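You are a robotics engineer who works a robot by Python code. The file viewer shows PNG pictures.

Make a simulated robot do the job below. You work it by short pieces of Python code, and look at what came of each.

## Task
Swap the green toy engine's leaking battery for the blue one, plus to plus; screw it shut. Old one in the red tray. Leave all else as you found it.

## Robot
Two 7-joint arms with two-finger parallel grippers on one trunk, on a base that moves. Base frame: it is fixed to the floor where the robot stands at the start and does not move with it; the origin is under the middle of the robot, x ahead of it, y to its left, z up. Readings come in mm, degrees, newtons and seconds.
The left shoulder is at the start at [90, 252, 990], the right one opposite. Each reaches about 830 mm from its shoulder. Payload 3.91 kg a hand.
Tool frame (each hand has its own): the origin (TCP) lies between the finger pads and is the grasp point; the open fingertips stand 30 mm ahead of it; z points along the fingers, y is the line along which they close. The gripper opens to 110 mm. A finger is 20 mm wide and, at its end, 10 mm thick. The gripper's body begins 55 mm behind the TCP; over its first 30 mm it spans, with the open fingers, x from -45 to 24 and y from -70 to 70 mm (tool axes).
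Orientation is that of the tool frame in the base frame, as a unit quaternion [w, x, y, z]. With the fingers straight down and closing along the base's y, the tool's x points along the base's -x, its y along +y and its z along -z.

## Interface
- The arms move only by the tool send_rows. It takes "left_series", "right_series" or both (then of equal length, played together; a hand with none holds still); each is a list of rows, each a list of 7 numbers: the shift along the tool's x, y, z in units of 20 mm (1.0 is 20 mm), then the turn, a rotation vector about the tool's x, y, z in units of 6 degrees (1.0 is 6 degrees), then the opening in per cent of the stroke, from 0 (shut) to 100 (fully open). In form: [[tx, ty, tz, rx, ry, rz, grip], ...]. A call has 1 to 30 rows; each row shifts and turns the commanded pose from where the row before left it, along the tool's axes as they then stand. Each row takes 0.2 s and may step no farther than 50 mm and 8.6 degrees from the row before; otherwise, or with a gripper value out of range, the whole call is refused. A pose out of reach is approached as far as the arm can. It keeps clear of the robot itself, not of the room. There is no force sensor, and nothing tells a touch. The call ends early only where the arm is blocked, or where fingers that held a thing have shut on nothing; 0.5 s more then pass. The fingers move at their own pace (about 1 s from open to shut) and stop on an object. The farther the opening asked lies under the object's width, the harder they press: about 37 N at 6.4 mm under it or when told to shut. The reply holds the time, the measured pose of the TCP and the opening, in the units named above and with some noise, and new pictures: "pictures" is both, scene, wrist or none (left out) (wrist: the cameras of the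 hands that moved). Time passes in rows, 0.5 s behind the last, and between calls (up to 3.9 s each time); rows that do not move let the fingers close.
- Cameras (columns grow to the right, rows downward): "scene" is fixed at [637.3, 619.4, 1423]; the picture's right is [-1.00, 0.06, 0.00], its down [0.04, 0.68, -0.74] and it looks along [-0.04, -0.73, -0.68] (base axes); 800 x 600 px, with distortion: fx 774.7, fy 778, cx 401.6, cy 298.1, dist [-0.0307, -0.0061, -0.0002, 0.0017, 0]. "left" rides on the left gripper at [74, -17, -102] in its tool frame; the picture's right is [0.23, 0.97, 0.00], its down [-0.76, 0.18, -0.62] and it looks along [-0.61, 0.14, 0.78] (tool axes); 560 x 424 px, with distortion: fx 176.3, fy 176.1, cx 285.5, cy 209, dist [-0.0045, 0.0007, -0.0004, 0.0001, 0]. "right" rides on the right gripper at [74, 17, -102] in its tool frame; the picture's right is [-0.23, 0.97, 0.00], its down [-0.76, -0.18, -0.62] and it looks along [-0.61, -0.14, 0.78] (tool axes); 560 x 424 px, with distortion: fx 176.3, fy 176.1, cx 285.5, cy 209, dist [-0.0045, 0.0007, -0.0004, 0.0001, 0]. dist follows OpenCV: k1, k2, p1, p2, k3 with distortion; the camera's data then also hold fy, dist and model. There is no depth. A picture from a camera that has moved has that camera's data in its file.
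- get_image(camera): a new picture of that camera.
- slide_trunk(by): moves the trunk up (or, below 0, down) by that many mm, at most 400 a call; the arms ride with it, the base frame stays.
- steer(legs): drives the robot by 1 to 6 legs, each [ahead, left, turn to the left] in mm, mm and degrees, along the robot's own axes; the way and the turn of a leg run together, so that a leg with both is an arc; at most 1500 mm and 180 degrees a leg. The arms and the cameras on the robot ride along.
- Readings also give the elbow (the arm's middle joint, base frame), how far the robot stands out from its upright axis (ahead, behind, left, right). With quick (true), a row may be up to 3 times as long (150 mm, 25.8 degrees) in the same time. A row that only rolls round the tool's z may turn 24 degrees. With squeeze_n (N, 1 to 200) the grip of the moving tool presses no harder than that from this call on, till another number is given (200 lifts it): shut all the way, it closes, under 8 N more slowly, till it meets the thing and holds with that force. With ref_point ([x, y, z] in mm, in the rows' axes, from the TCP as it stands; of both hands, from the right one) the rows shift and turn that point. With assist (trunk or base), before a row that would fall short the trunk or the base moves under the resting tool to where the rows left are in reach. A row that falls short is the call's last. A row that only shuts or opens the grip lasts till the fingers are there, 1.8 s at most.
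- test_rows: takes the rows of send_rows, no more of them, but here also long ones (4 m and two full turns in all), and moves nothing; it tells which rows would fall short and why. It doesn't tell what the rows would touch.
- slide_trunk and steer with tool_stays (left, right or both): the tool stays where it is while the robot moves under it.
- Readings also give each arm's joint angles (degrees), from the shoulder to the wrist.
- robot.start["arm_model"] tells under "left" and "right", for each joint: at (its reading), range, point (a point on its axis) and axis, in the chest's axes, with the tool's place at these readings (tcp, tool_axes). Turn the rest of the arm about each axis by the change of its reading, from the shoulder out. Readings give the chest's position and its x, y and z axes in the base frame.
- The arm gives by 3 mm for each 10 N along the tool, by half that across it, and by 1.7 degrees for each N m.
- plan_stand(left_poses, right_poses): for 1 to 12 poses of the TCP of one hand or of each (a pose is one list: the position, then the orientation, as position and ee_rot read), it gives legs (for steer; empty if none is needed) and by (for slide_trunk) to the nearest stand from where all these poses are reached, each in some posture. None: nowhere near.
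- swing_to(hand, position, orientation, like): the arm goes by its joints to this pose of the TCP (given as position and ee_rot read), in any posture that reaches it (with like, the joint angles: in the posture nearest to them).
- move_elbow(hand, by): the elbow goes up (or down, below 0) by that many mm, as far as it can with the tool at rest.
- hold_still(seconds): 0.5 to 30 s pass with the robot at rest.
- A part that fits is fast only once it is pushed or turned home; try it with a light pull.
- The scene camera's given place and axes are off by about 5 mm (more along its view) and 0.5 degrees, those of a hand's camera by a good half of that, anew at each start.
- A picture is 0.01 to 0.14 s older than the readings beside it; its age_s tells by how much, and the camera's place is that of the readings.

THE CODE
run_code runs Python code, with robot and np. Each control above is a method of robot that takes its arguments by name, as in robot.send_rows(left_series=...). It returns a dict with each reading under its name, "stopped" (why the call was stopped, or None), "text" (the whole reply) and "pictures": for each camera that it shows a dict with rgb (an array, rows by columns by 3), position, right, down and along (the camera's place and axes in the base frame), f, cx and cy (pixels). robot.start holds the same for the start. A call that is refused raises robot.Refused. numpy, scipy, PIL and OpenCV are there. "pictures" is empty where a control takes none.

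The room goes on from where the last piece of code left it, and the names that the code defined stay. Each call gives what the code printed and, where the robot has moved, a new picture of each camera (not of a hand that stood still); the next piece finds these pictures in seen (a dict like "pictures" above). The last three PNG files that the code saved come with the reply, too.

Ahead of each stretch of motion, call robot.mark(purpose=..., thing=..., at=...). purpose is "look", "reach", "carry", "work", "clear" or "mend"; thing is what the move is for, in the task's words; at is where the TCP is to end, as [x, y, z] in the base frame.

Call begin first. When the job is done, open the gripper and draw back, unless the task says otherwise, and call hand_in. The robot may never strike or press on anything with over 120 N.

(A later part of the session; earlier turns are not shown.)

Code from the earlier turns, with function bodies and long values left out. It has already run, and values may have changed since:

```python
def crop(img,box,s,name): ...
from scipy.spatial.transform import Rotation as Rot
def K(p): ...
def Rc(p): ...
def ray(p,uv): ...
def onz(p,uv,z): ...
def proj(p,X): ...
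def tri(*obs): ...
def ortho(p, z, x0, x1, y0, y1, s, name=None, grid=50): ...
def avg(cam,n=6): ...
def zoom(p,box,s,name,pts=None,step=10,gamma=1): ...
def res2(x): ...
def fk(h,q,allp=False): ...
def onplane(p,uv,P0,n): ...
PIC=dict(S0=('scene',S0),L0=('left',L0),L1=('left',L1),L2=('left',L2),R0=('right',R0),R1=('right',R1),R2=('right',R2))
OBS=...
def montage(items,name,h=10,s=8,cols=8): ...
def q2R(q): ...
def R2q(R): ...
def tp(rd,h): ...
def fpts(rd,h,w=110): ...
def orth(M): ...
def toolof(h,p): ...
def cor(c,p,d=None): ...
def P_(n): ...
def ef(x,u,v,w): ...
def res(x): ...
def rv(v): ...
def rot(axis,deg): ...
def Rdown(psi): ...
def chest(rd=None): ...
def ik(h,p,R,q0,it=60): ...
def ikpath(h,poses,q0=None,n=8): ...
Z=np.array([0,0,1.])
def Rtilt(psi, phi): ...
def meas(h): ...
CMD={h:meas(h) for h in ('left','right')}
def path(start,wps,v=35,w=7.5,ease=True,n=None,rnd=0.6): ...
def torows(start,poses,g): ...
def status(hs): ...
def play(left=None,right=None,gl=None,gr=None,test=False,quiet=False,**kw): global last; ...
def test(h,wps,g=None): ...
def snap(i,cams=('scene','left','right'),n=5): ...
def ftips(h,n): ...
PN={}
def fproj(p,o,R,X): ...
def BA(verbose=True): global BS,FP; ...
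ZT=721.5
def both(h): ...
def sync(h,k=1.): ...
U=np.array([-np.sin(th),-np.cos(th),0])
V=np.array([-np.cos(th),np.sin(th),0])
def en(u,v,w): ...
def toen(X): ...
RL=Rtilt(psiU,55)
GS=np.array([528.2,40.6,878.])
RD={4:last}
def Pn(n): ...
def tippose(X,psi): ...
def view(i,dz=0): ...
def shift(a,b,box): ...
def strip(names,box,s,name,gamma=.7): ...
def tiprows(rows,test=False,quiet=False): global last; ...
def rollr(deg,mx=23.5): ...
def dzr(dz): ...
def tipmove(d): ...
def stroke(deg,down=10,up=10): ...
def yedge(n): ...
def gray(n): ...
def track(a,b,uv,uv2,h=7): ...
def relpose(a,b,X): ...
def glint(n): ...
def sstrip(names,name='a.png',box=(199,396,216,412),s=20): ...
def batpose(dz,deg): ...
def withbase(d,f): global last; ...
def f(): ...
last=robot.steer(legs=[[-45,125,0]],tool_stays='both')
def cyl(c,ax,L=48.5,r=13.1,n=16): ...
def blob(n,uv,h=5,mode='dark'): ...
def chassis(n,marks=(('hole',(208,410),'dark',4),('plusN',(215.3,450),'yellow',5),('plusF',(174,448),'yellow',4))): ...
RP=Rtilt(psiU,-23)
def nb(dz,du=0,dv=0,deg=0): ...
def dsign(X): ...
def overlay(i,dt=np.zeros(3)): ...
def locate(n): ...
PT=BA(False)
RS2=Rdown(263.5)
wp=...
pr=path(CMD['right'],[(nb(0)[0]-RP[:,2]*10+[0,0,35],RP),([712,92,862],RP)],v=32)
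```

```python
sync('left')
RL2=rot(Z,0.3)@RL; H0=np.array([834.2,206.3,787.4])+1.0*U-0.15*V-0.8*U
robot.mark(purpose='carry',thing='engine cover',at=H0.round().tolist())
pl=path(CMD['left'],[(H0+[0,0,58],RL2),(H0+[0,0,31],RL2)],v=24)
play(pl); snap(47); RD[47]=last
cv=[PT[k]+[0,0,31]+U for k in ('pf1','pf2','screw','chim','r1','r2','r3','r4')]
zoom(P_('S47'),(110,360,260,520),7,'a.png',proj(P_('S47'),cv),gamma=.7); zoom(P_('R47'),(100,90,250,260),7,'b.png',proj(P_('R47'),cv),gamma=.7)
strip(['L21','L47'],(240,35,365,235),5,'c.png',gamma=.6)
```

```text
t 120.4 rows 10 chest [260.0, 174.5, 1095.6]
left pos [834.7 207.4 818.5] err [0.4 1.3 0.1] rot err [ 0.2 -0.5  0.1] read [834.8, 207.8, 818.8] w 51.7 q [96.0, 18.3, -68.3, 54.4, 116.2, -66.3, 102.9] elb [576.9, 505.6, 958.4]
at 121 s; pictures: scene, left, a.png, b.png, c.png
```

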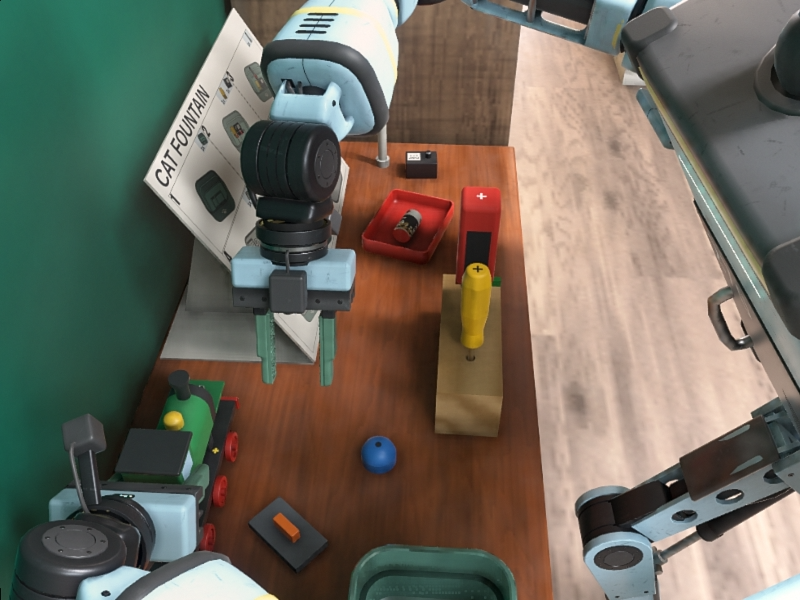

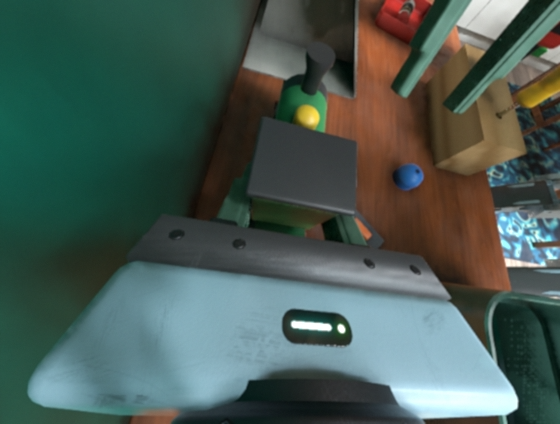

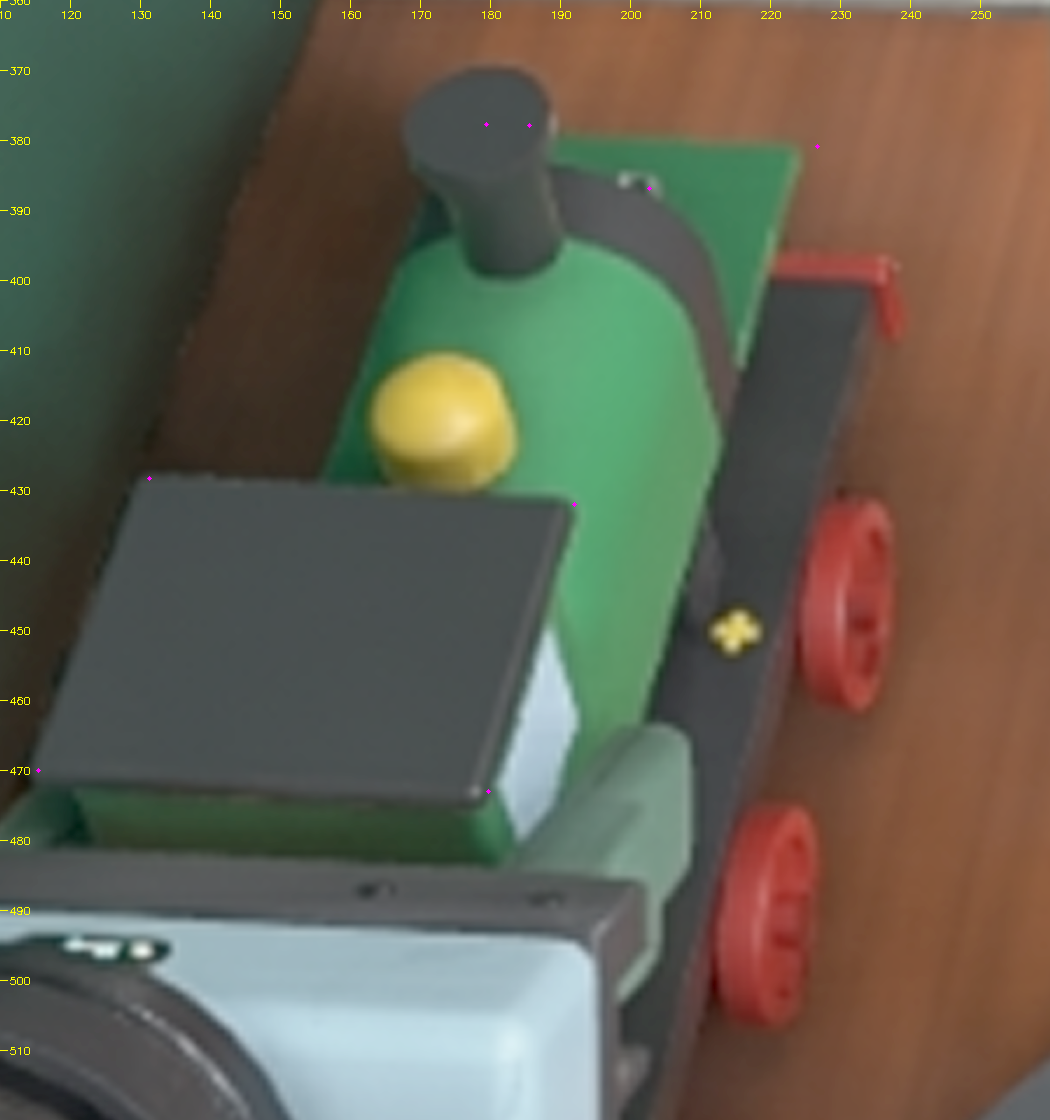

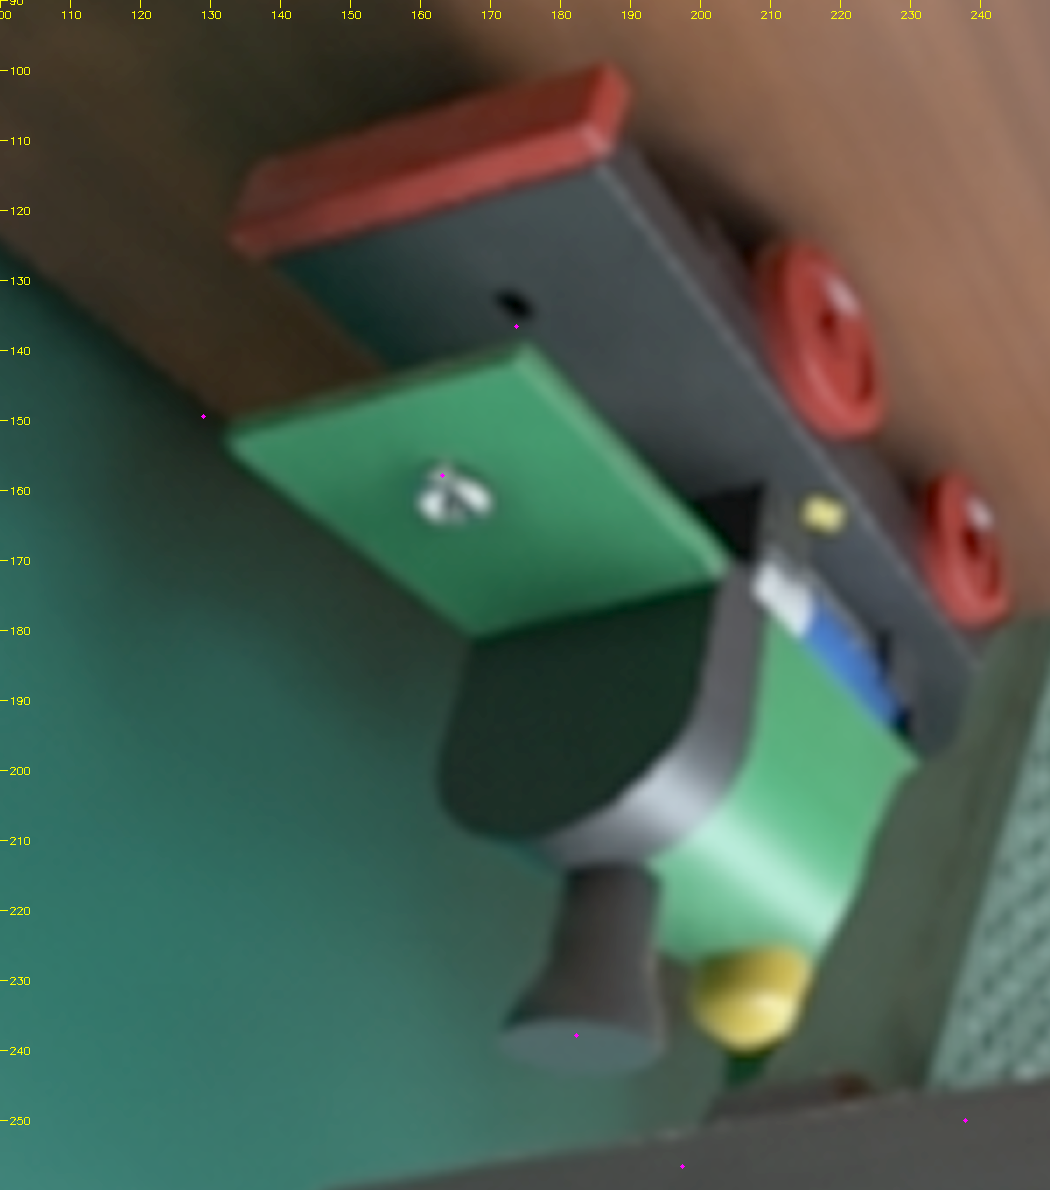

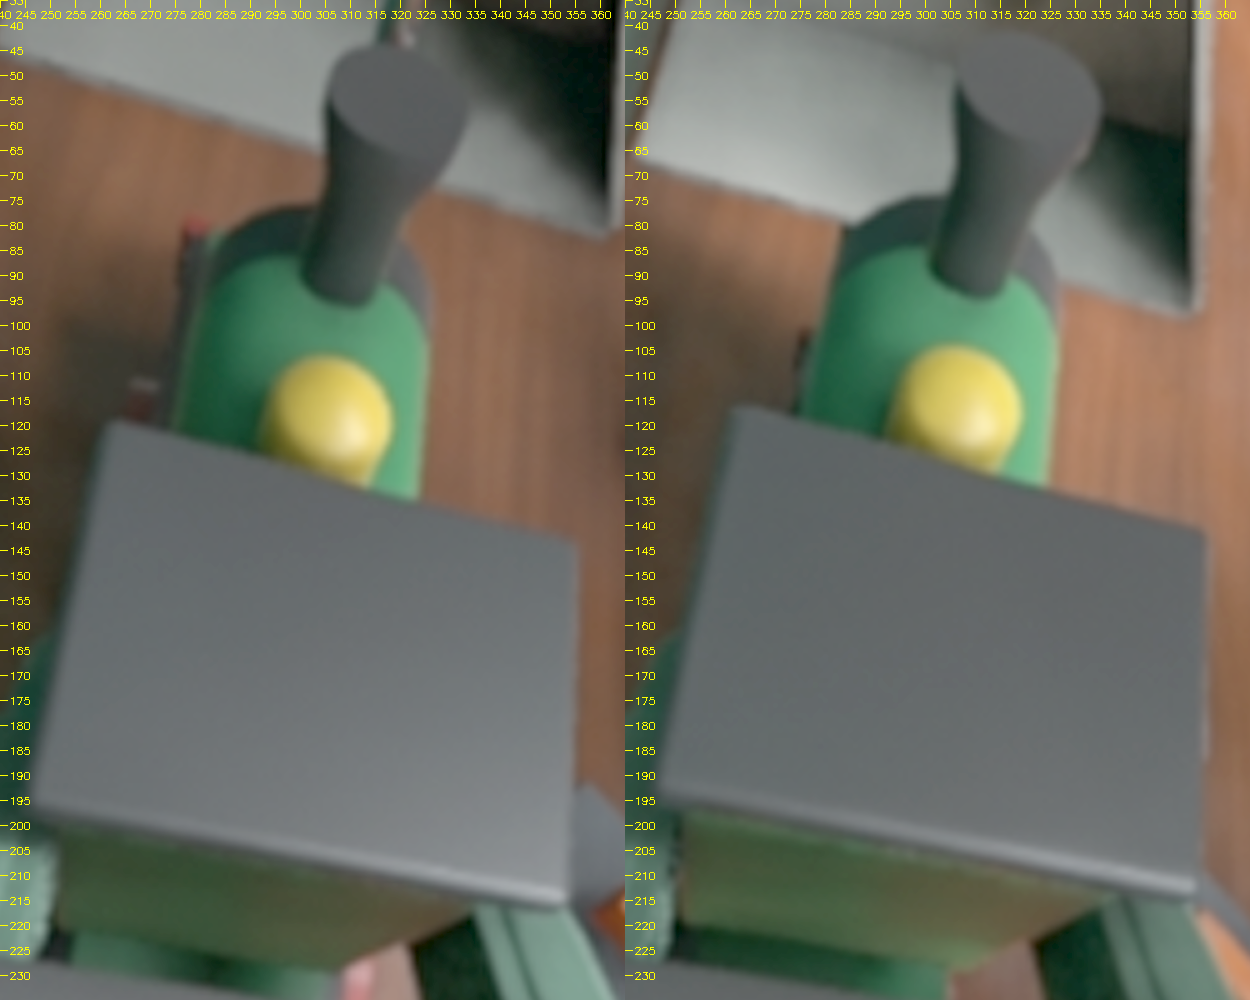

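```python
it=[]
for k in ('f1','f2','f3','f4','ball','b4','b6','b3','b5','yhole'):
    for n in ('R47','L47'):
        uv=proj(P_(n),PT[k])[0]; it.append((f'{k} {n} {uv[0]:.1f},{uv[1]:.1f}',PIC[n][1]['rgb'],uv))
uv=proj(P_('L47'),PT['sb'])[0]; it.append((f'sb L {uv[0]:.1f},{uv[1]:.1f}',PIC['L47'][1]['rgb'],uv))
montage(it,'a.png',h=8,s=11,cols=7)
print(blob('R47',(173.5,133.4),5),blob('S46',(207.5,410),4),blob('R47',(217.5,163.3),5,'yellow'),blob('S47',(215,450),5,'yellow'))
print(np.degrees(Rot.from_matrix(tp(last,'left')[1]@RL2.T).as_rotvec()))
```

```text
[173.253 133.775] [207.732 410.276] [217.509 163.375] [215.113 450.089]
[-0.006 -0.495  0.035]
at 121 s; pictures: a.png
```

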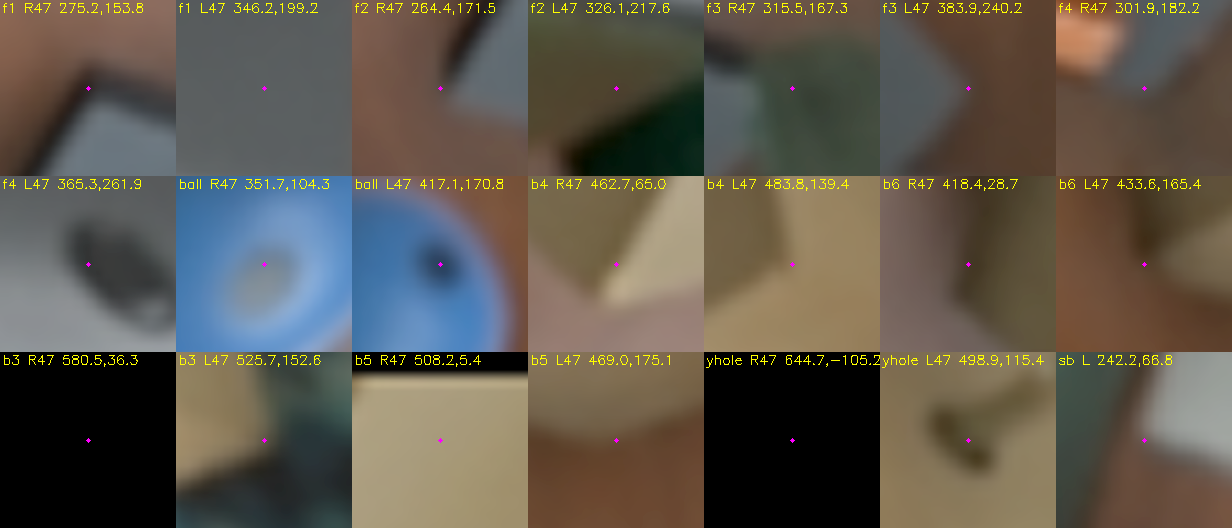

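```python
for k,uv in dict(f1=(275.8,154.8),f2=(264.9,172.6),f4=(302,183.3),ball=(351.7,105.9),b4=(461.3,68.8),b6=(417.7,31.8)).items(): OBS[k]['R47']=uv
for k,uv in dict(f3=(383.9,240.2),ball=(417.1,170.7),b4=(483.6,139.4),b6=(433.6,165),sb=(242,66.7),yhole=(498.5,115.4)).items(): OBS[k]['L47']=uv
OBS['hole3']=dict(S46=(207.7,410.2),R47=(173.3,133.6)); OBS['plusN3']=dict(S47=(215.1,450.1),R47=(217.5,163.4))
OBS['c_pf1']=dict(S47=(224.3,380.8),R47=(174.6,141.3)); OBS['c_chim']=dict(S47=(178.2,377.7),R47=(183,239.5),L47=(320.7,53.6)); OBS['c_screw']=dict(S47=(201,386.8),R47=(165,161.7))
OBS['c_r3']=dict(S47=(191.9,431.3),L47=(356.8,141.7)); OBS['c_r4']=dict(S47=(130.4,427.6),L47=(262.3,115.7))
PT=BA(False); print(PN['R47'],PN['L47'])
for k in ('hole3','plusN3','c_screw','c_pf1','c_chim','c_r3','c_r4'): print(k,toen(PT[k]).round(1),toen(PT[k[2:]]).round(1) if k[2:] in PT else toen(PT[k[:-1]+'2']).round(1))
c47=Pn('R47')[0]; zp=PT['c_pf1'][2]
for uv in [(174.6,141.3),(131.6,153),(167.6,181.3),(203,171.8)]: print(toen(onz(c47,uv,zp)).round(1))
# the plate's own geometry, from the close view at the tray
r36=P_('R36'); a,b,hh=[onz(r36,uv,ZT+2.5) for uv in [(230,82),(279.5,39),(241.5,42.5)]]; d=(b-a)/np.linalg.norm(b-a); m=(a+b)/2; print('w',np.linalg.norm(b-a),'hole lat',(hh-m)@d,'back',np.linalg.norm(hh-m-((hh-m)@d)*d))
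print(Pn('L47')[1][0])
```

```text
scene [ 1.06  0.58  2.47 -0.33 -0.13 -0.03] [1.76 1.74 1.27 0.12 0.12 0.07]
left [-3.41  2.03 -2.5  -0.12  0.03 -0.09] [0.35 0.47 0.63 0.12 0.1  0.09]
right [ 1.55  1.42  2.38  0.19 -0.16  0.05] [0.3  0.38 0.54 0.09 0.09 0.08]
finger [ 0.96  0.88 -0.15  0.1 ] base [ 0.59  0.44  0.17 -0.1 ]
rms 0.58 [('b3 L1', array([-0.1,  0.9])), ('b5 L3', array([ 0. , -1.3])), ('bat L5', array([0.1, 1. ])), ('tip5 R5', array([-0.4, -1. ]))]
[ 0.067 -1.169 -0.11  -0.1   -0.012  0.065] [ 0.111 -0.155  0.218  0.052  0.001 -0.06 ]
hole3 [128.   -0.   34.7] [129.3   0.4  34. ]
plusN3 [76.1 20.2 34.9] [76.9 20.4 34.3]
c_screw [127.2   0.2  74.4] [127.8   1.2  41.7]
c_pf1 [141.1  21.3  69.4] [141.7  23.2  36.7]
c_chim [ 84.5  -0.5 137.7] [ 84.1   0.5 106.1]
c_r3 [ 23.3  28.2 136. ] [ 21.6  28.5 105.6]
c_r4 [ 24.1 -29.  136.5] [ 22.  -27.8 106. ]
[141.1  21.5  69.4]
[141.  -23.5  69.4]
[ 97.9 -24.4  69.4]
[99.8 20.9 69.4]
w 43.315622655128905 hole lat -0.7427906467615264 back 12.853534300863647
[834.776 207.135 818.646]
at 121 s; pictures: none, as the robot has not moved
```

```python
CMD['left']=(CMD['left'][0],rot([0,1,0],-.5)@rot([1,0,0],.1)@RL2)
H1=H0+0.5*U+0.6*V
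play([(H1+[0,0,z],RL2) for z in (26,19,14)]); snap(48); RD[48]=last
def cvshow(i,dz):
    cv=[PT[k]+[0,0,dz-31]+.5*U+dv*V for k,dv in (('c_pf1',.9),('c_screw',.9),('c_chim',.3),('c_r3',.3),('c_r4',.3))]+[en(141.5,-22.6,69.4+dz-31)]
    zoom(P_('S%d'%i),(120,370,250,460),9,'a.png',proj(P_('S%d'%i),cv),gamma=.7); zoom(PIC['R%d'%i][1],(120,90,250,240),8,'b.png',proj(c47,cv),gamma=.7)
    print('R static',shift('R47','R%d'%i,(170,92,196,112)),shift('R47','R%d'%i,(325,70,372,122)),'S wheel',shift('S47','S%d'%i,(227,428,243,466)))
cvshow(48,14)
```

```text
t 121.5 rows 3 chest [260.1, 174.5, 1095.6]
left pos [835.7 207.1 801.8] err [2.1 1.4 0.4] rot err [-0.   0.4 -0. ] read [835.2, 206.2, 801.2] w 51.7 q [94.8, 16.7, -67.9, 51.0, 116.3, -66.9, 100.6] elb [576.9, 494.2, 952.8]
R static (array([-0.05,  0.04], dtype=float32), 1.0) (array([ 0.05, -0.01], dtype=float32), 1.0) S wheel (array([0.01, 0.01], dtype=float32), 1.0)
at 122 s; pictures: scene, left, a.png, b.png
```

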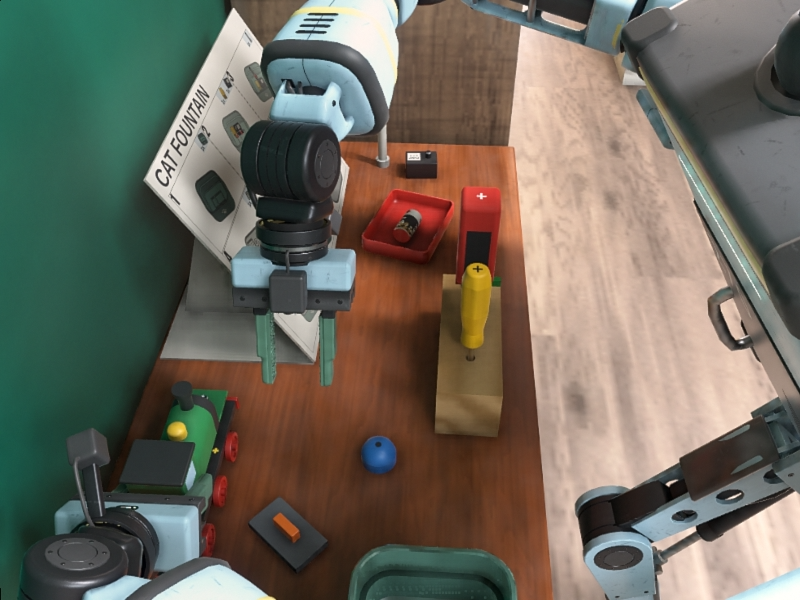

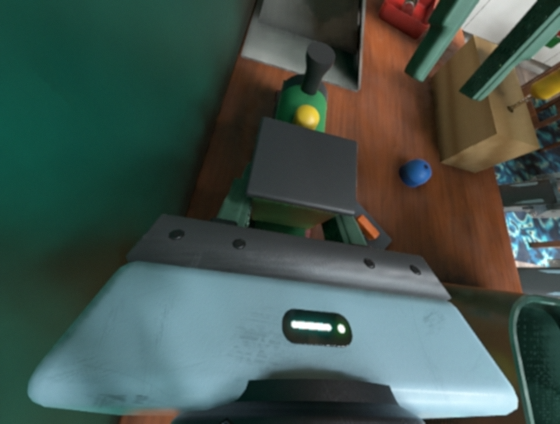

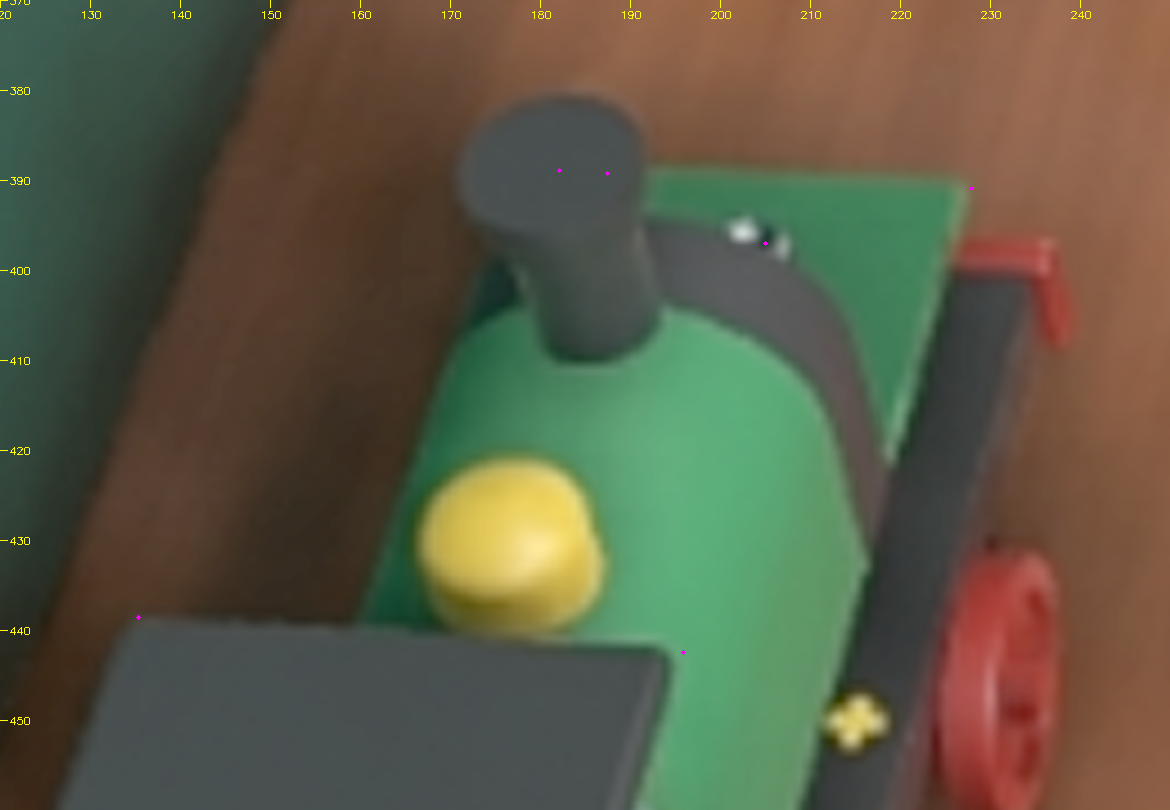

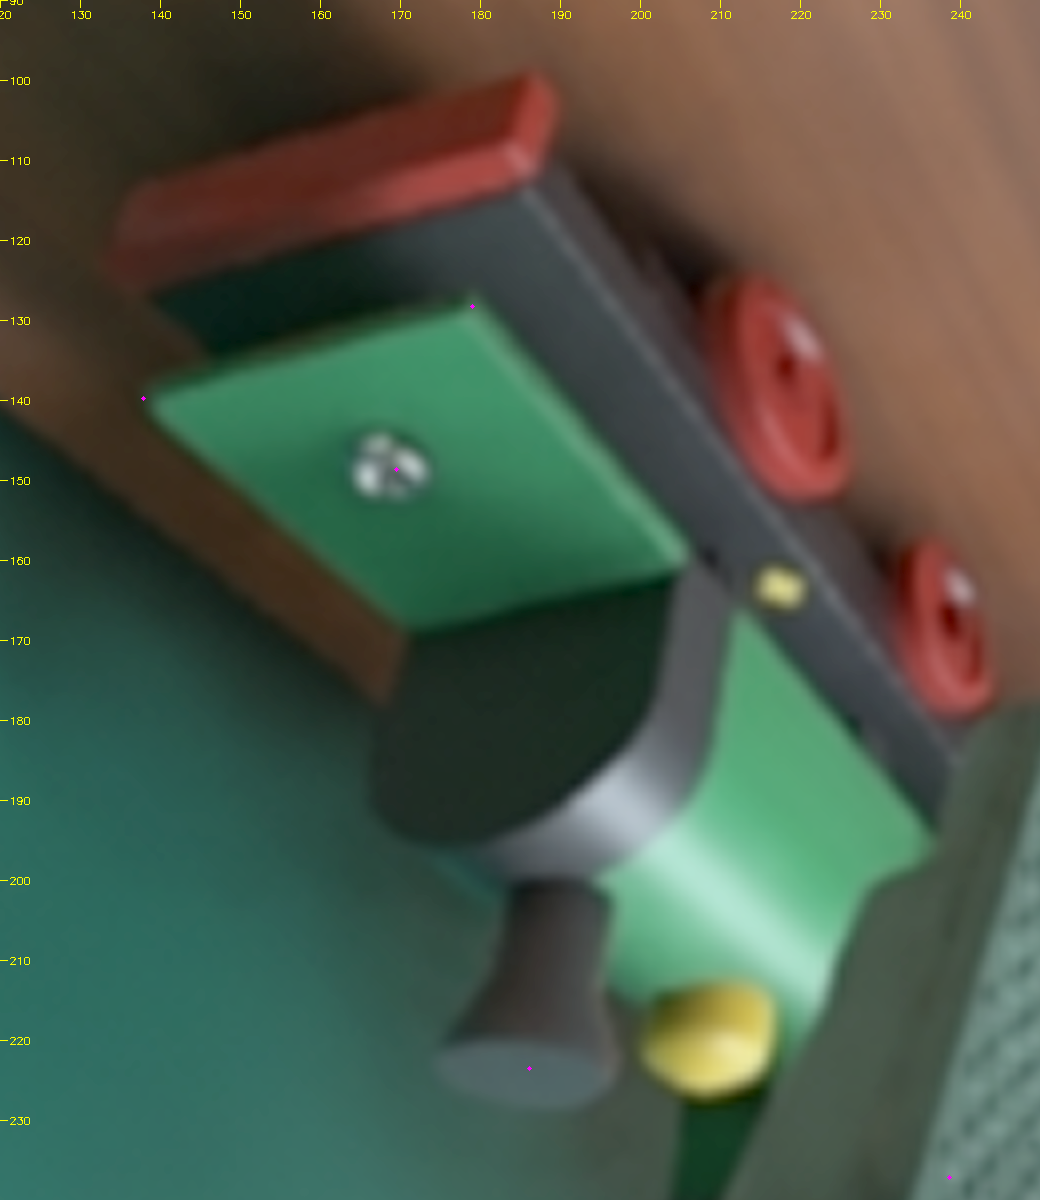

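```python
def cvfit(n,dz,ref='S21'):
    s_=P_(n); obs=[]
    for k,X,h in [('r1',PT['r1'],7),('r2',PT['r2'],6),('r3',PT['r3'],7),('r4',PT['r4'],7),('chim',PT['chim']+8*U,7),('dome',onz(s_,(181,441),812),11),('pf1',PT['pf1'],3),('win',onz(s_,(195,487),805),7)]:
        u=toen(X)[0]; T=X+dz*Z+0.9*U+(-0.19-u*0.0057)*V
        a=proj(s_,X)[0]; b=proj(s_,T)[0]; m=track(ref,n,a,b,h)
        if m is not None:
            e=toen(onz(s_,m,T[2]))-toen(T); print(k,toen(X).round(0),'du(or .85dz), dv',e[:2].round(2))
cvfit('S48',14.7)
print(np.degrees(Rot.from_matrix(tp(last,'left')[1]@RL2.T).as_rotvec()))
strip(['S21','S48'],(110,425,225,520),8,'a.png')
```

```text
r1 [-22.  29. 105.] du(or .85dz), dv [ 0.42 -1.24]
r3 [ 22.  29. 106.] du(or .85dz), dv [ 0.74 -0.88]
dome [45.  3. 90.] du(or .85dz), dv [ 0.8  -1.11]
win [-0. 27. 84.] du(or .85dz), dv [ 0.77 -1.39]
[-0.076  0.269 -0.088]
at 122 s; pictures: a.png
```

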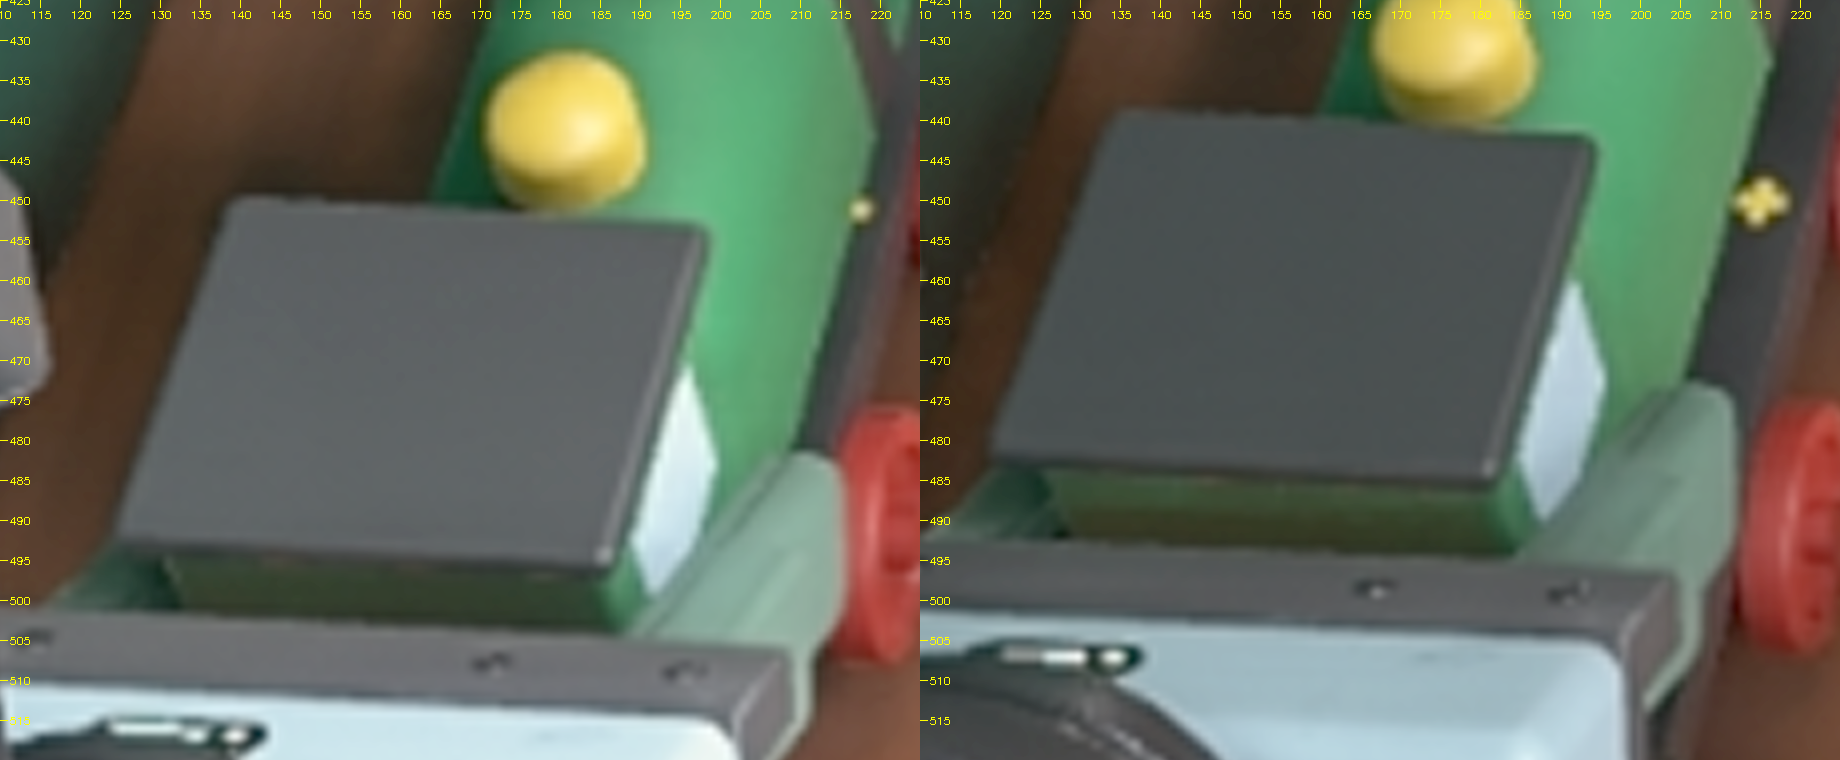

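```python
RL3=rot(Z,.25)@rot([0,1,0],-.15)@RL2; H2=H1+0.9*V-0.3*U
play([(H2+[0,0,z],RL3) for z in (13.5,11.5,9)]); snap(49); RD[49]=last
cvfit('S49',9.7); cvshow(49,9)
```

```text
t 122.5 rows 3 chest [260.1, 174.5, 1095.6]
left pos [833.8 207.  797.7] err [1.  0.9 1.3] rot err [ 0.   0.5 -0.3] read [834.3, 205.9, 798.6] w 51.7 q [94.4, 16.7, -67.9, 51.0, 116.2, -66.7, 100.3] elb [575.5, 492.5, 953.0]
r1 [-22.  29. 105.] du(or .85dz), dv [ 1.07 -0.73]
r3 [ 22.  29. 106.] du(or .85dz), dv [ 1.75 -0.35]
dome [45.  3. 90.] du(or .85dz), dv [ 1.77 -0.5 ]
win [-0. 27. 84.] du(or .85dz), dv [ 1.53 -0.7 ]
R static (array([-0.06,  0.14], dtype=float32), 0.99) (array([0.04, 0.  ], dtype=float32), 1.0) S wheel (array([-0.02,  0.04], dtype=float32), 0.99)
at 122 s; pictures: scene, left, a.png, b.png
```

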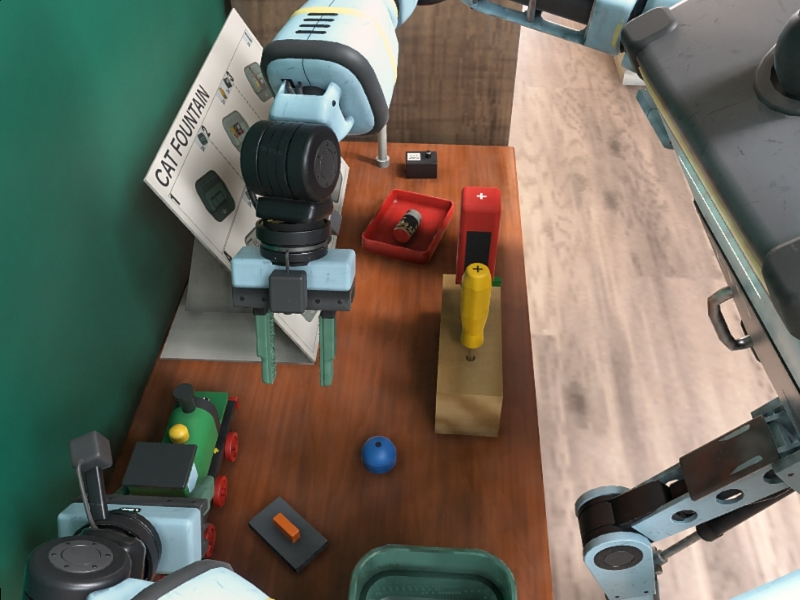

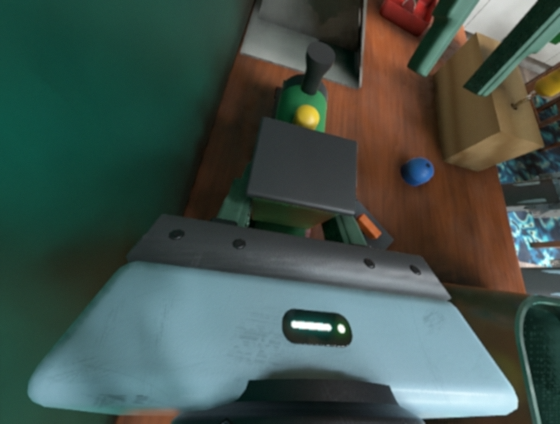

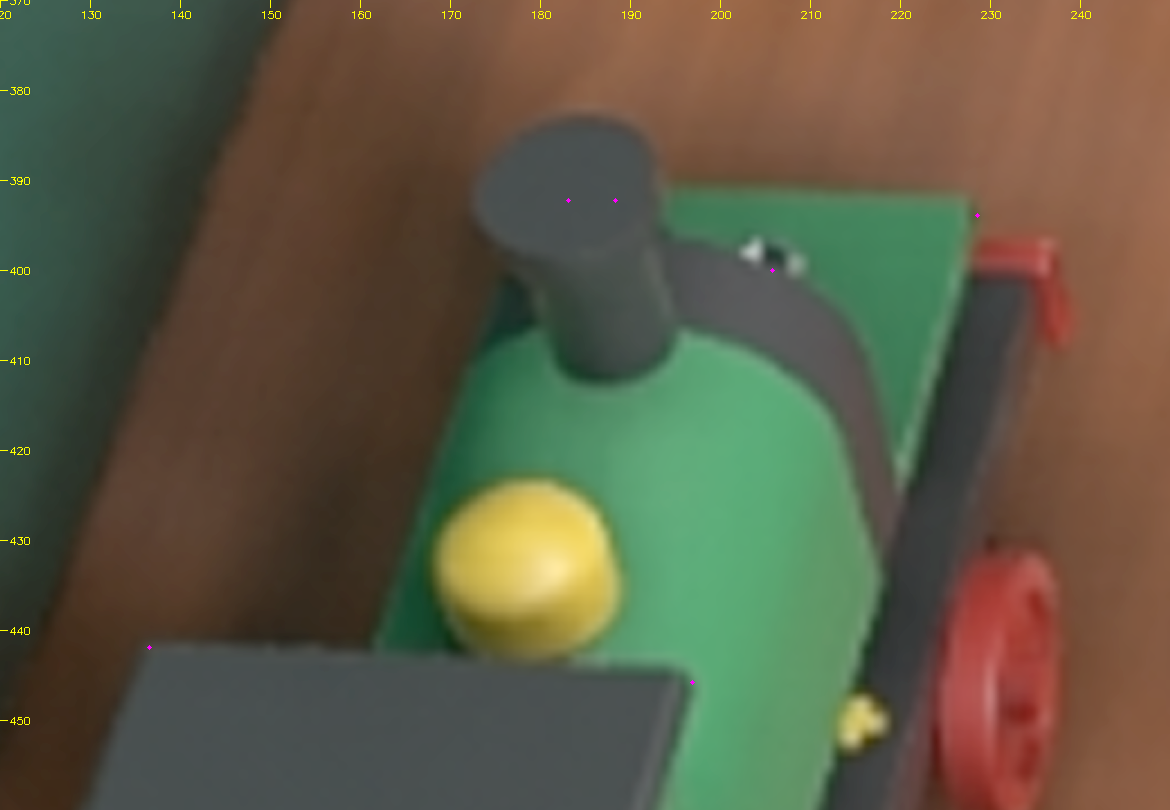

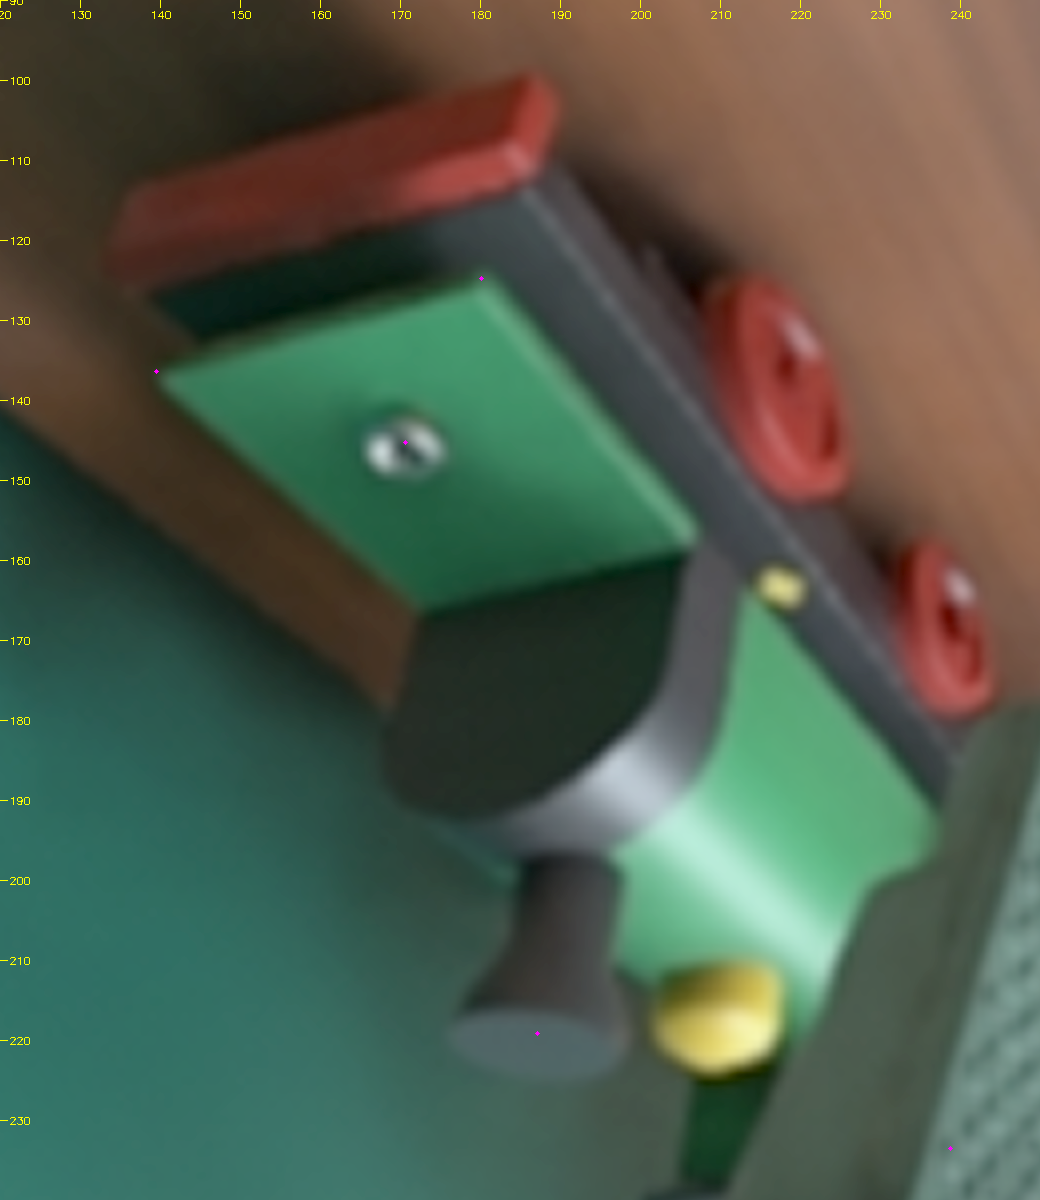

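```python
H2=H2+0.2*V-0.3*U; RL3=rot(Z,.15)@RL3
play([(H2+[0,0,z],RL3) for z in (7,4.5)]); snap(50); RD[50]=last
cvfit('S50',5.2); cvshow(50,4.5)
```

```text
t 123.1 rows 2 chest [260.0, 174.6, 1095.6]
left pos [834.4 207.  793.4] err [1.7 0.7 1.5] rot err [-0.   0.5  0.2] read [834.0, 205.3, 793.0] w 51.7 q [94.0, 16.7, -67.9, 51.1, 115.9, -66.0, 100.4] elb [573.5, 495.1, 949.0]
r1 [-22.  29. 105.] du(or .85dz), dv [ 2.06 -0.68]
r3 [ 22.  29. 106.] du(or .85dz), dv [ 2.31 -0.67]
dome [45.  3. 90.] du(or .85dz), dv [ 2.21 -1.12]
win [-0. 27. 84.] du(or .85dz), dv [ 2.39 -0.73]
R static (array([-0.15,  0.11], dtype=float32), 0.99) (array([ 0.04, -0.09], dtype=float32), 1.0) S wheel (array([-0.  ,  0.02], dtype=float32), 1.0)
at 123 s; pictures: scene, left, a.png, b.png
```

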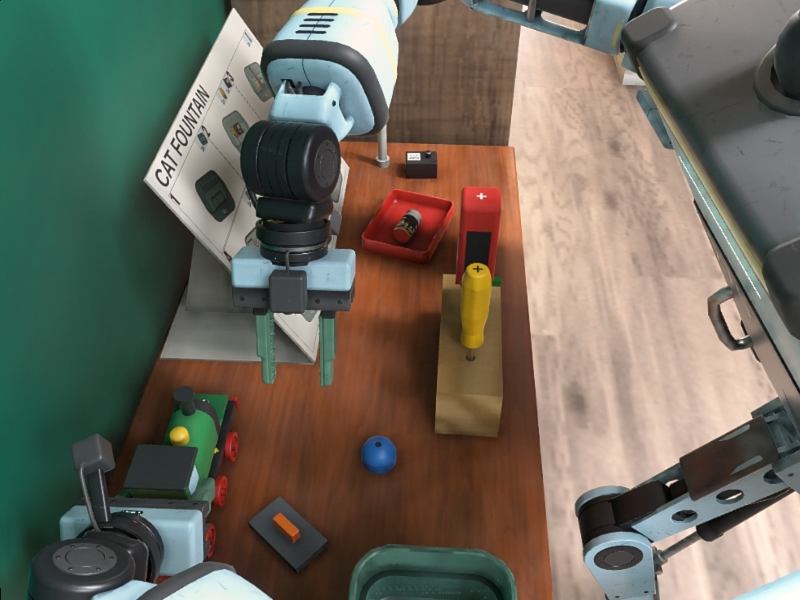

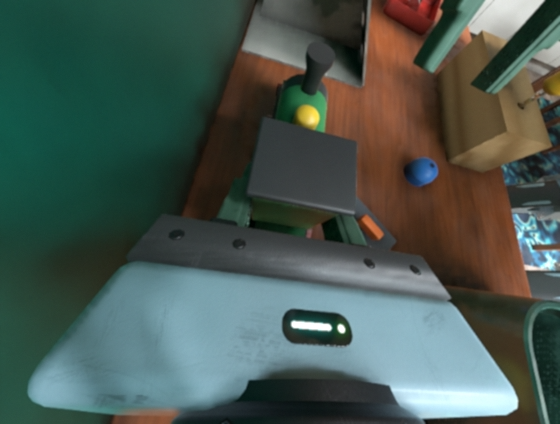

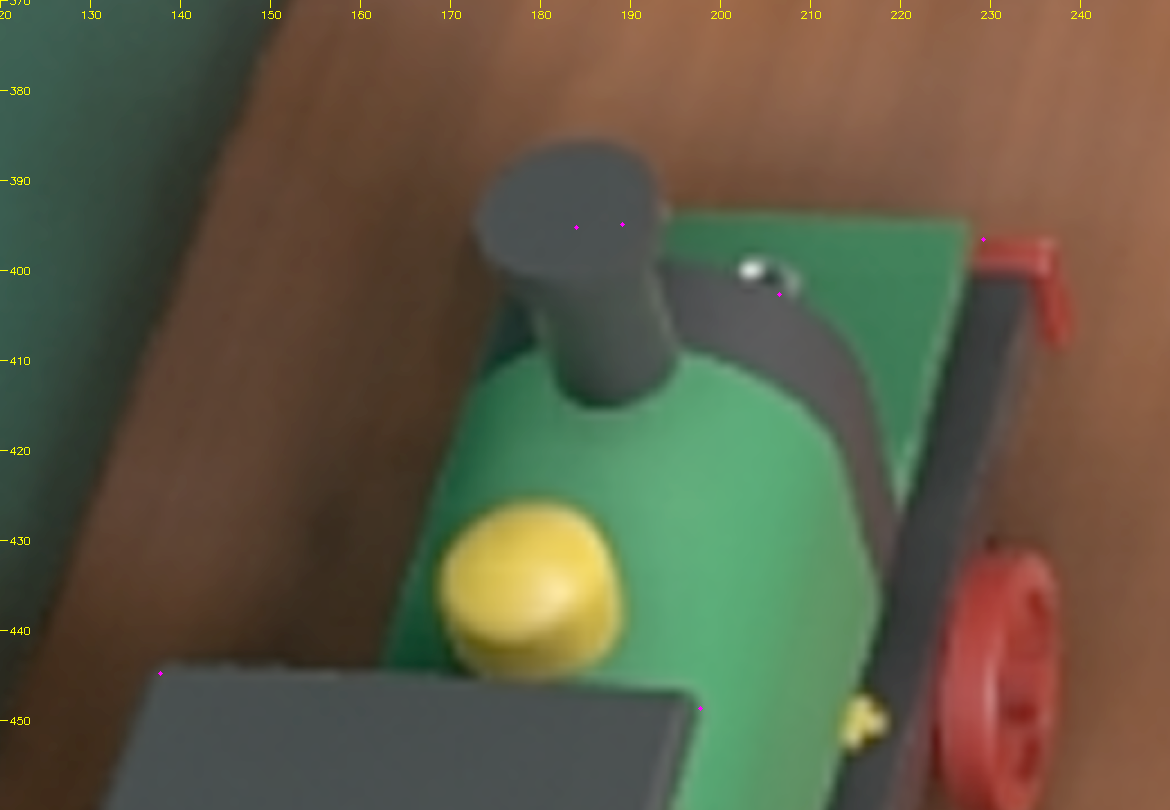

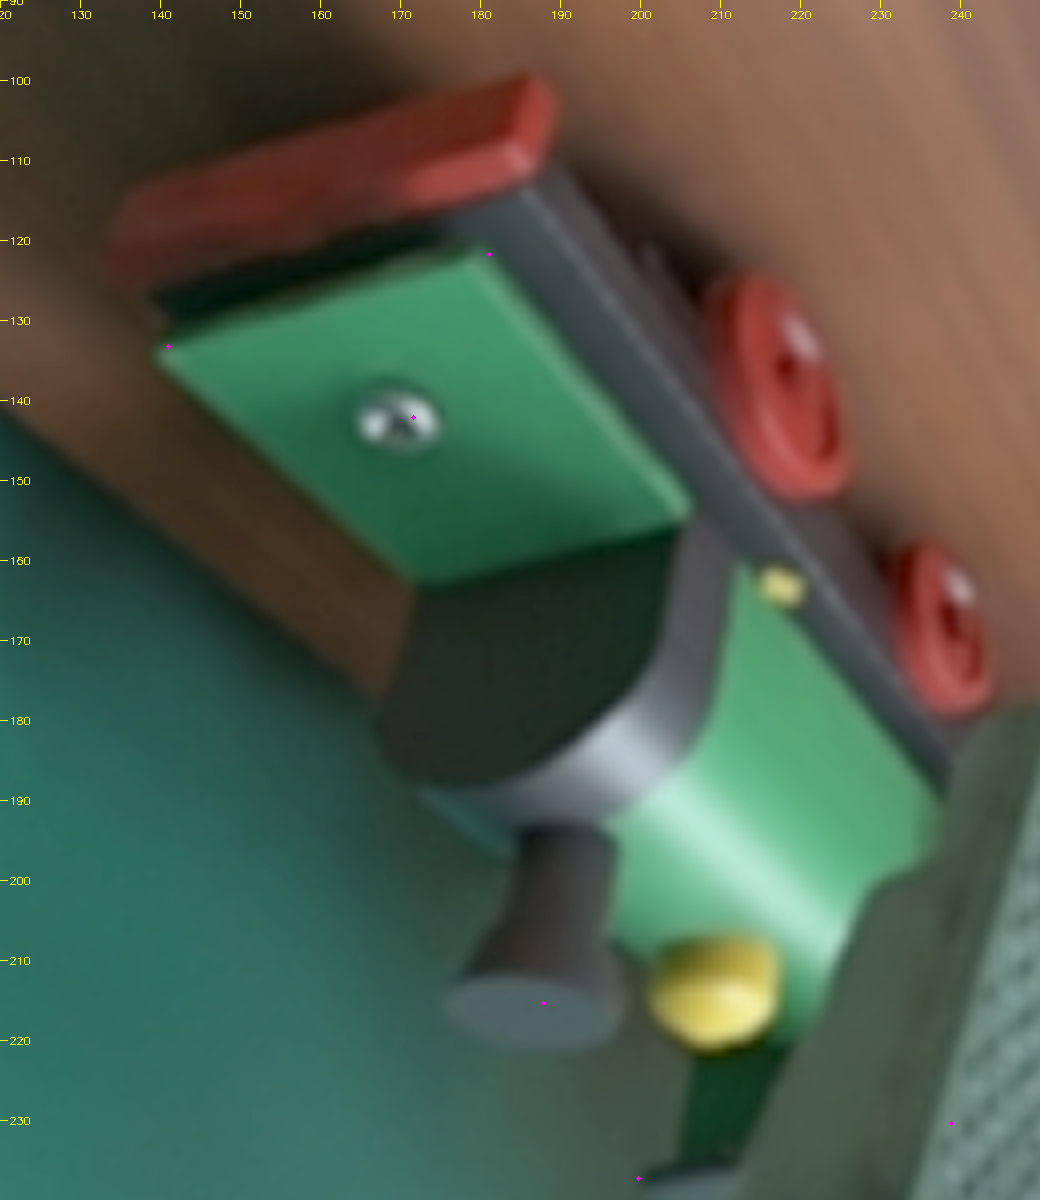

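```python
H2=H2+0.3*V-0.3*U; RL3=rot(Z,-.25)@rot([0,1,0],-.15)@RL3
play([(H2+[0,0,z],RL3) for z in (3,0.5,-2.5)]); snap(51); RD[51]=last
cvfit('S51',0); cvshow(51,-1); sstrip(['S5','S21','S51'],name='c.png',box=(190,385,240,420),s=12)
```

```text
t 124.0 rows 3 chest [260.8, 173.1, 1097.5]
left pos [832.7 208.2 785.7] err [0.3 1.5 0.8] rot err [-0.2  0.2  0.1] read [834.2, 207.4, 786.7] w 51.7 q [93.9, 16.7, -69.6, 50.2, 117.7, -65.1, 98.3] elb [576.4, 492.5, 945.0]
r1 [-22.  29. 105.] du(or .85dz), dv [0.06 1.05]
r3 [ 22.  29. 106.] du(or .85dz), dv [0.1  1.43]
r4 [ 22. -28. 106.] du(or .85dz), dv [-0.12  1.19]
chim [ 92.   0. 106.] du(or .85dz), dv [0.2  1.13]
dome [45.  3. 90.] du(or .85dz), dv [0.12 0.89]
win [-0. 27. 84.] du(or .85dz), dv [-0.13  1.08]
R static (array([-0.23, -0.12], dtype=float32), 1.0) (array([ 0.04, -0.02], dtype=float32), 1.0) S wheel (array([ 0.05, -0.01], dtype=float32), 0.98)
at 124 s; pictures: scene, left, a.png, b.png, c.png
```

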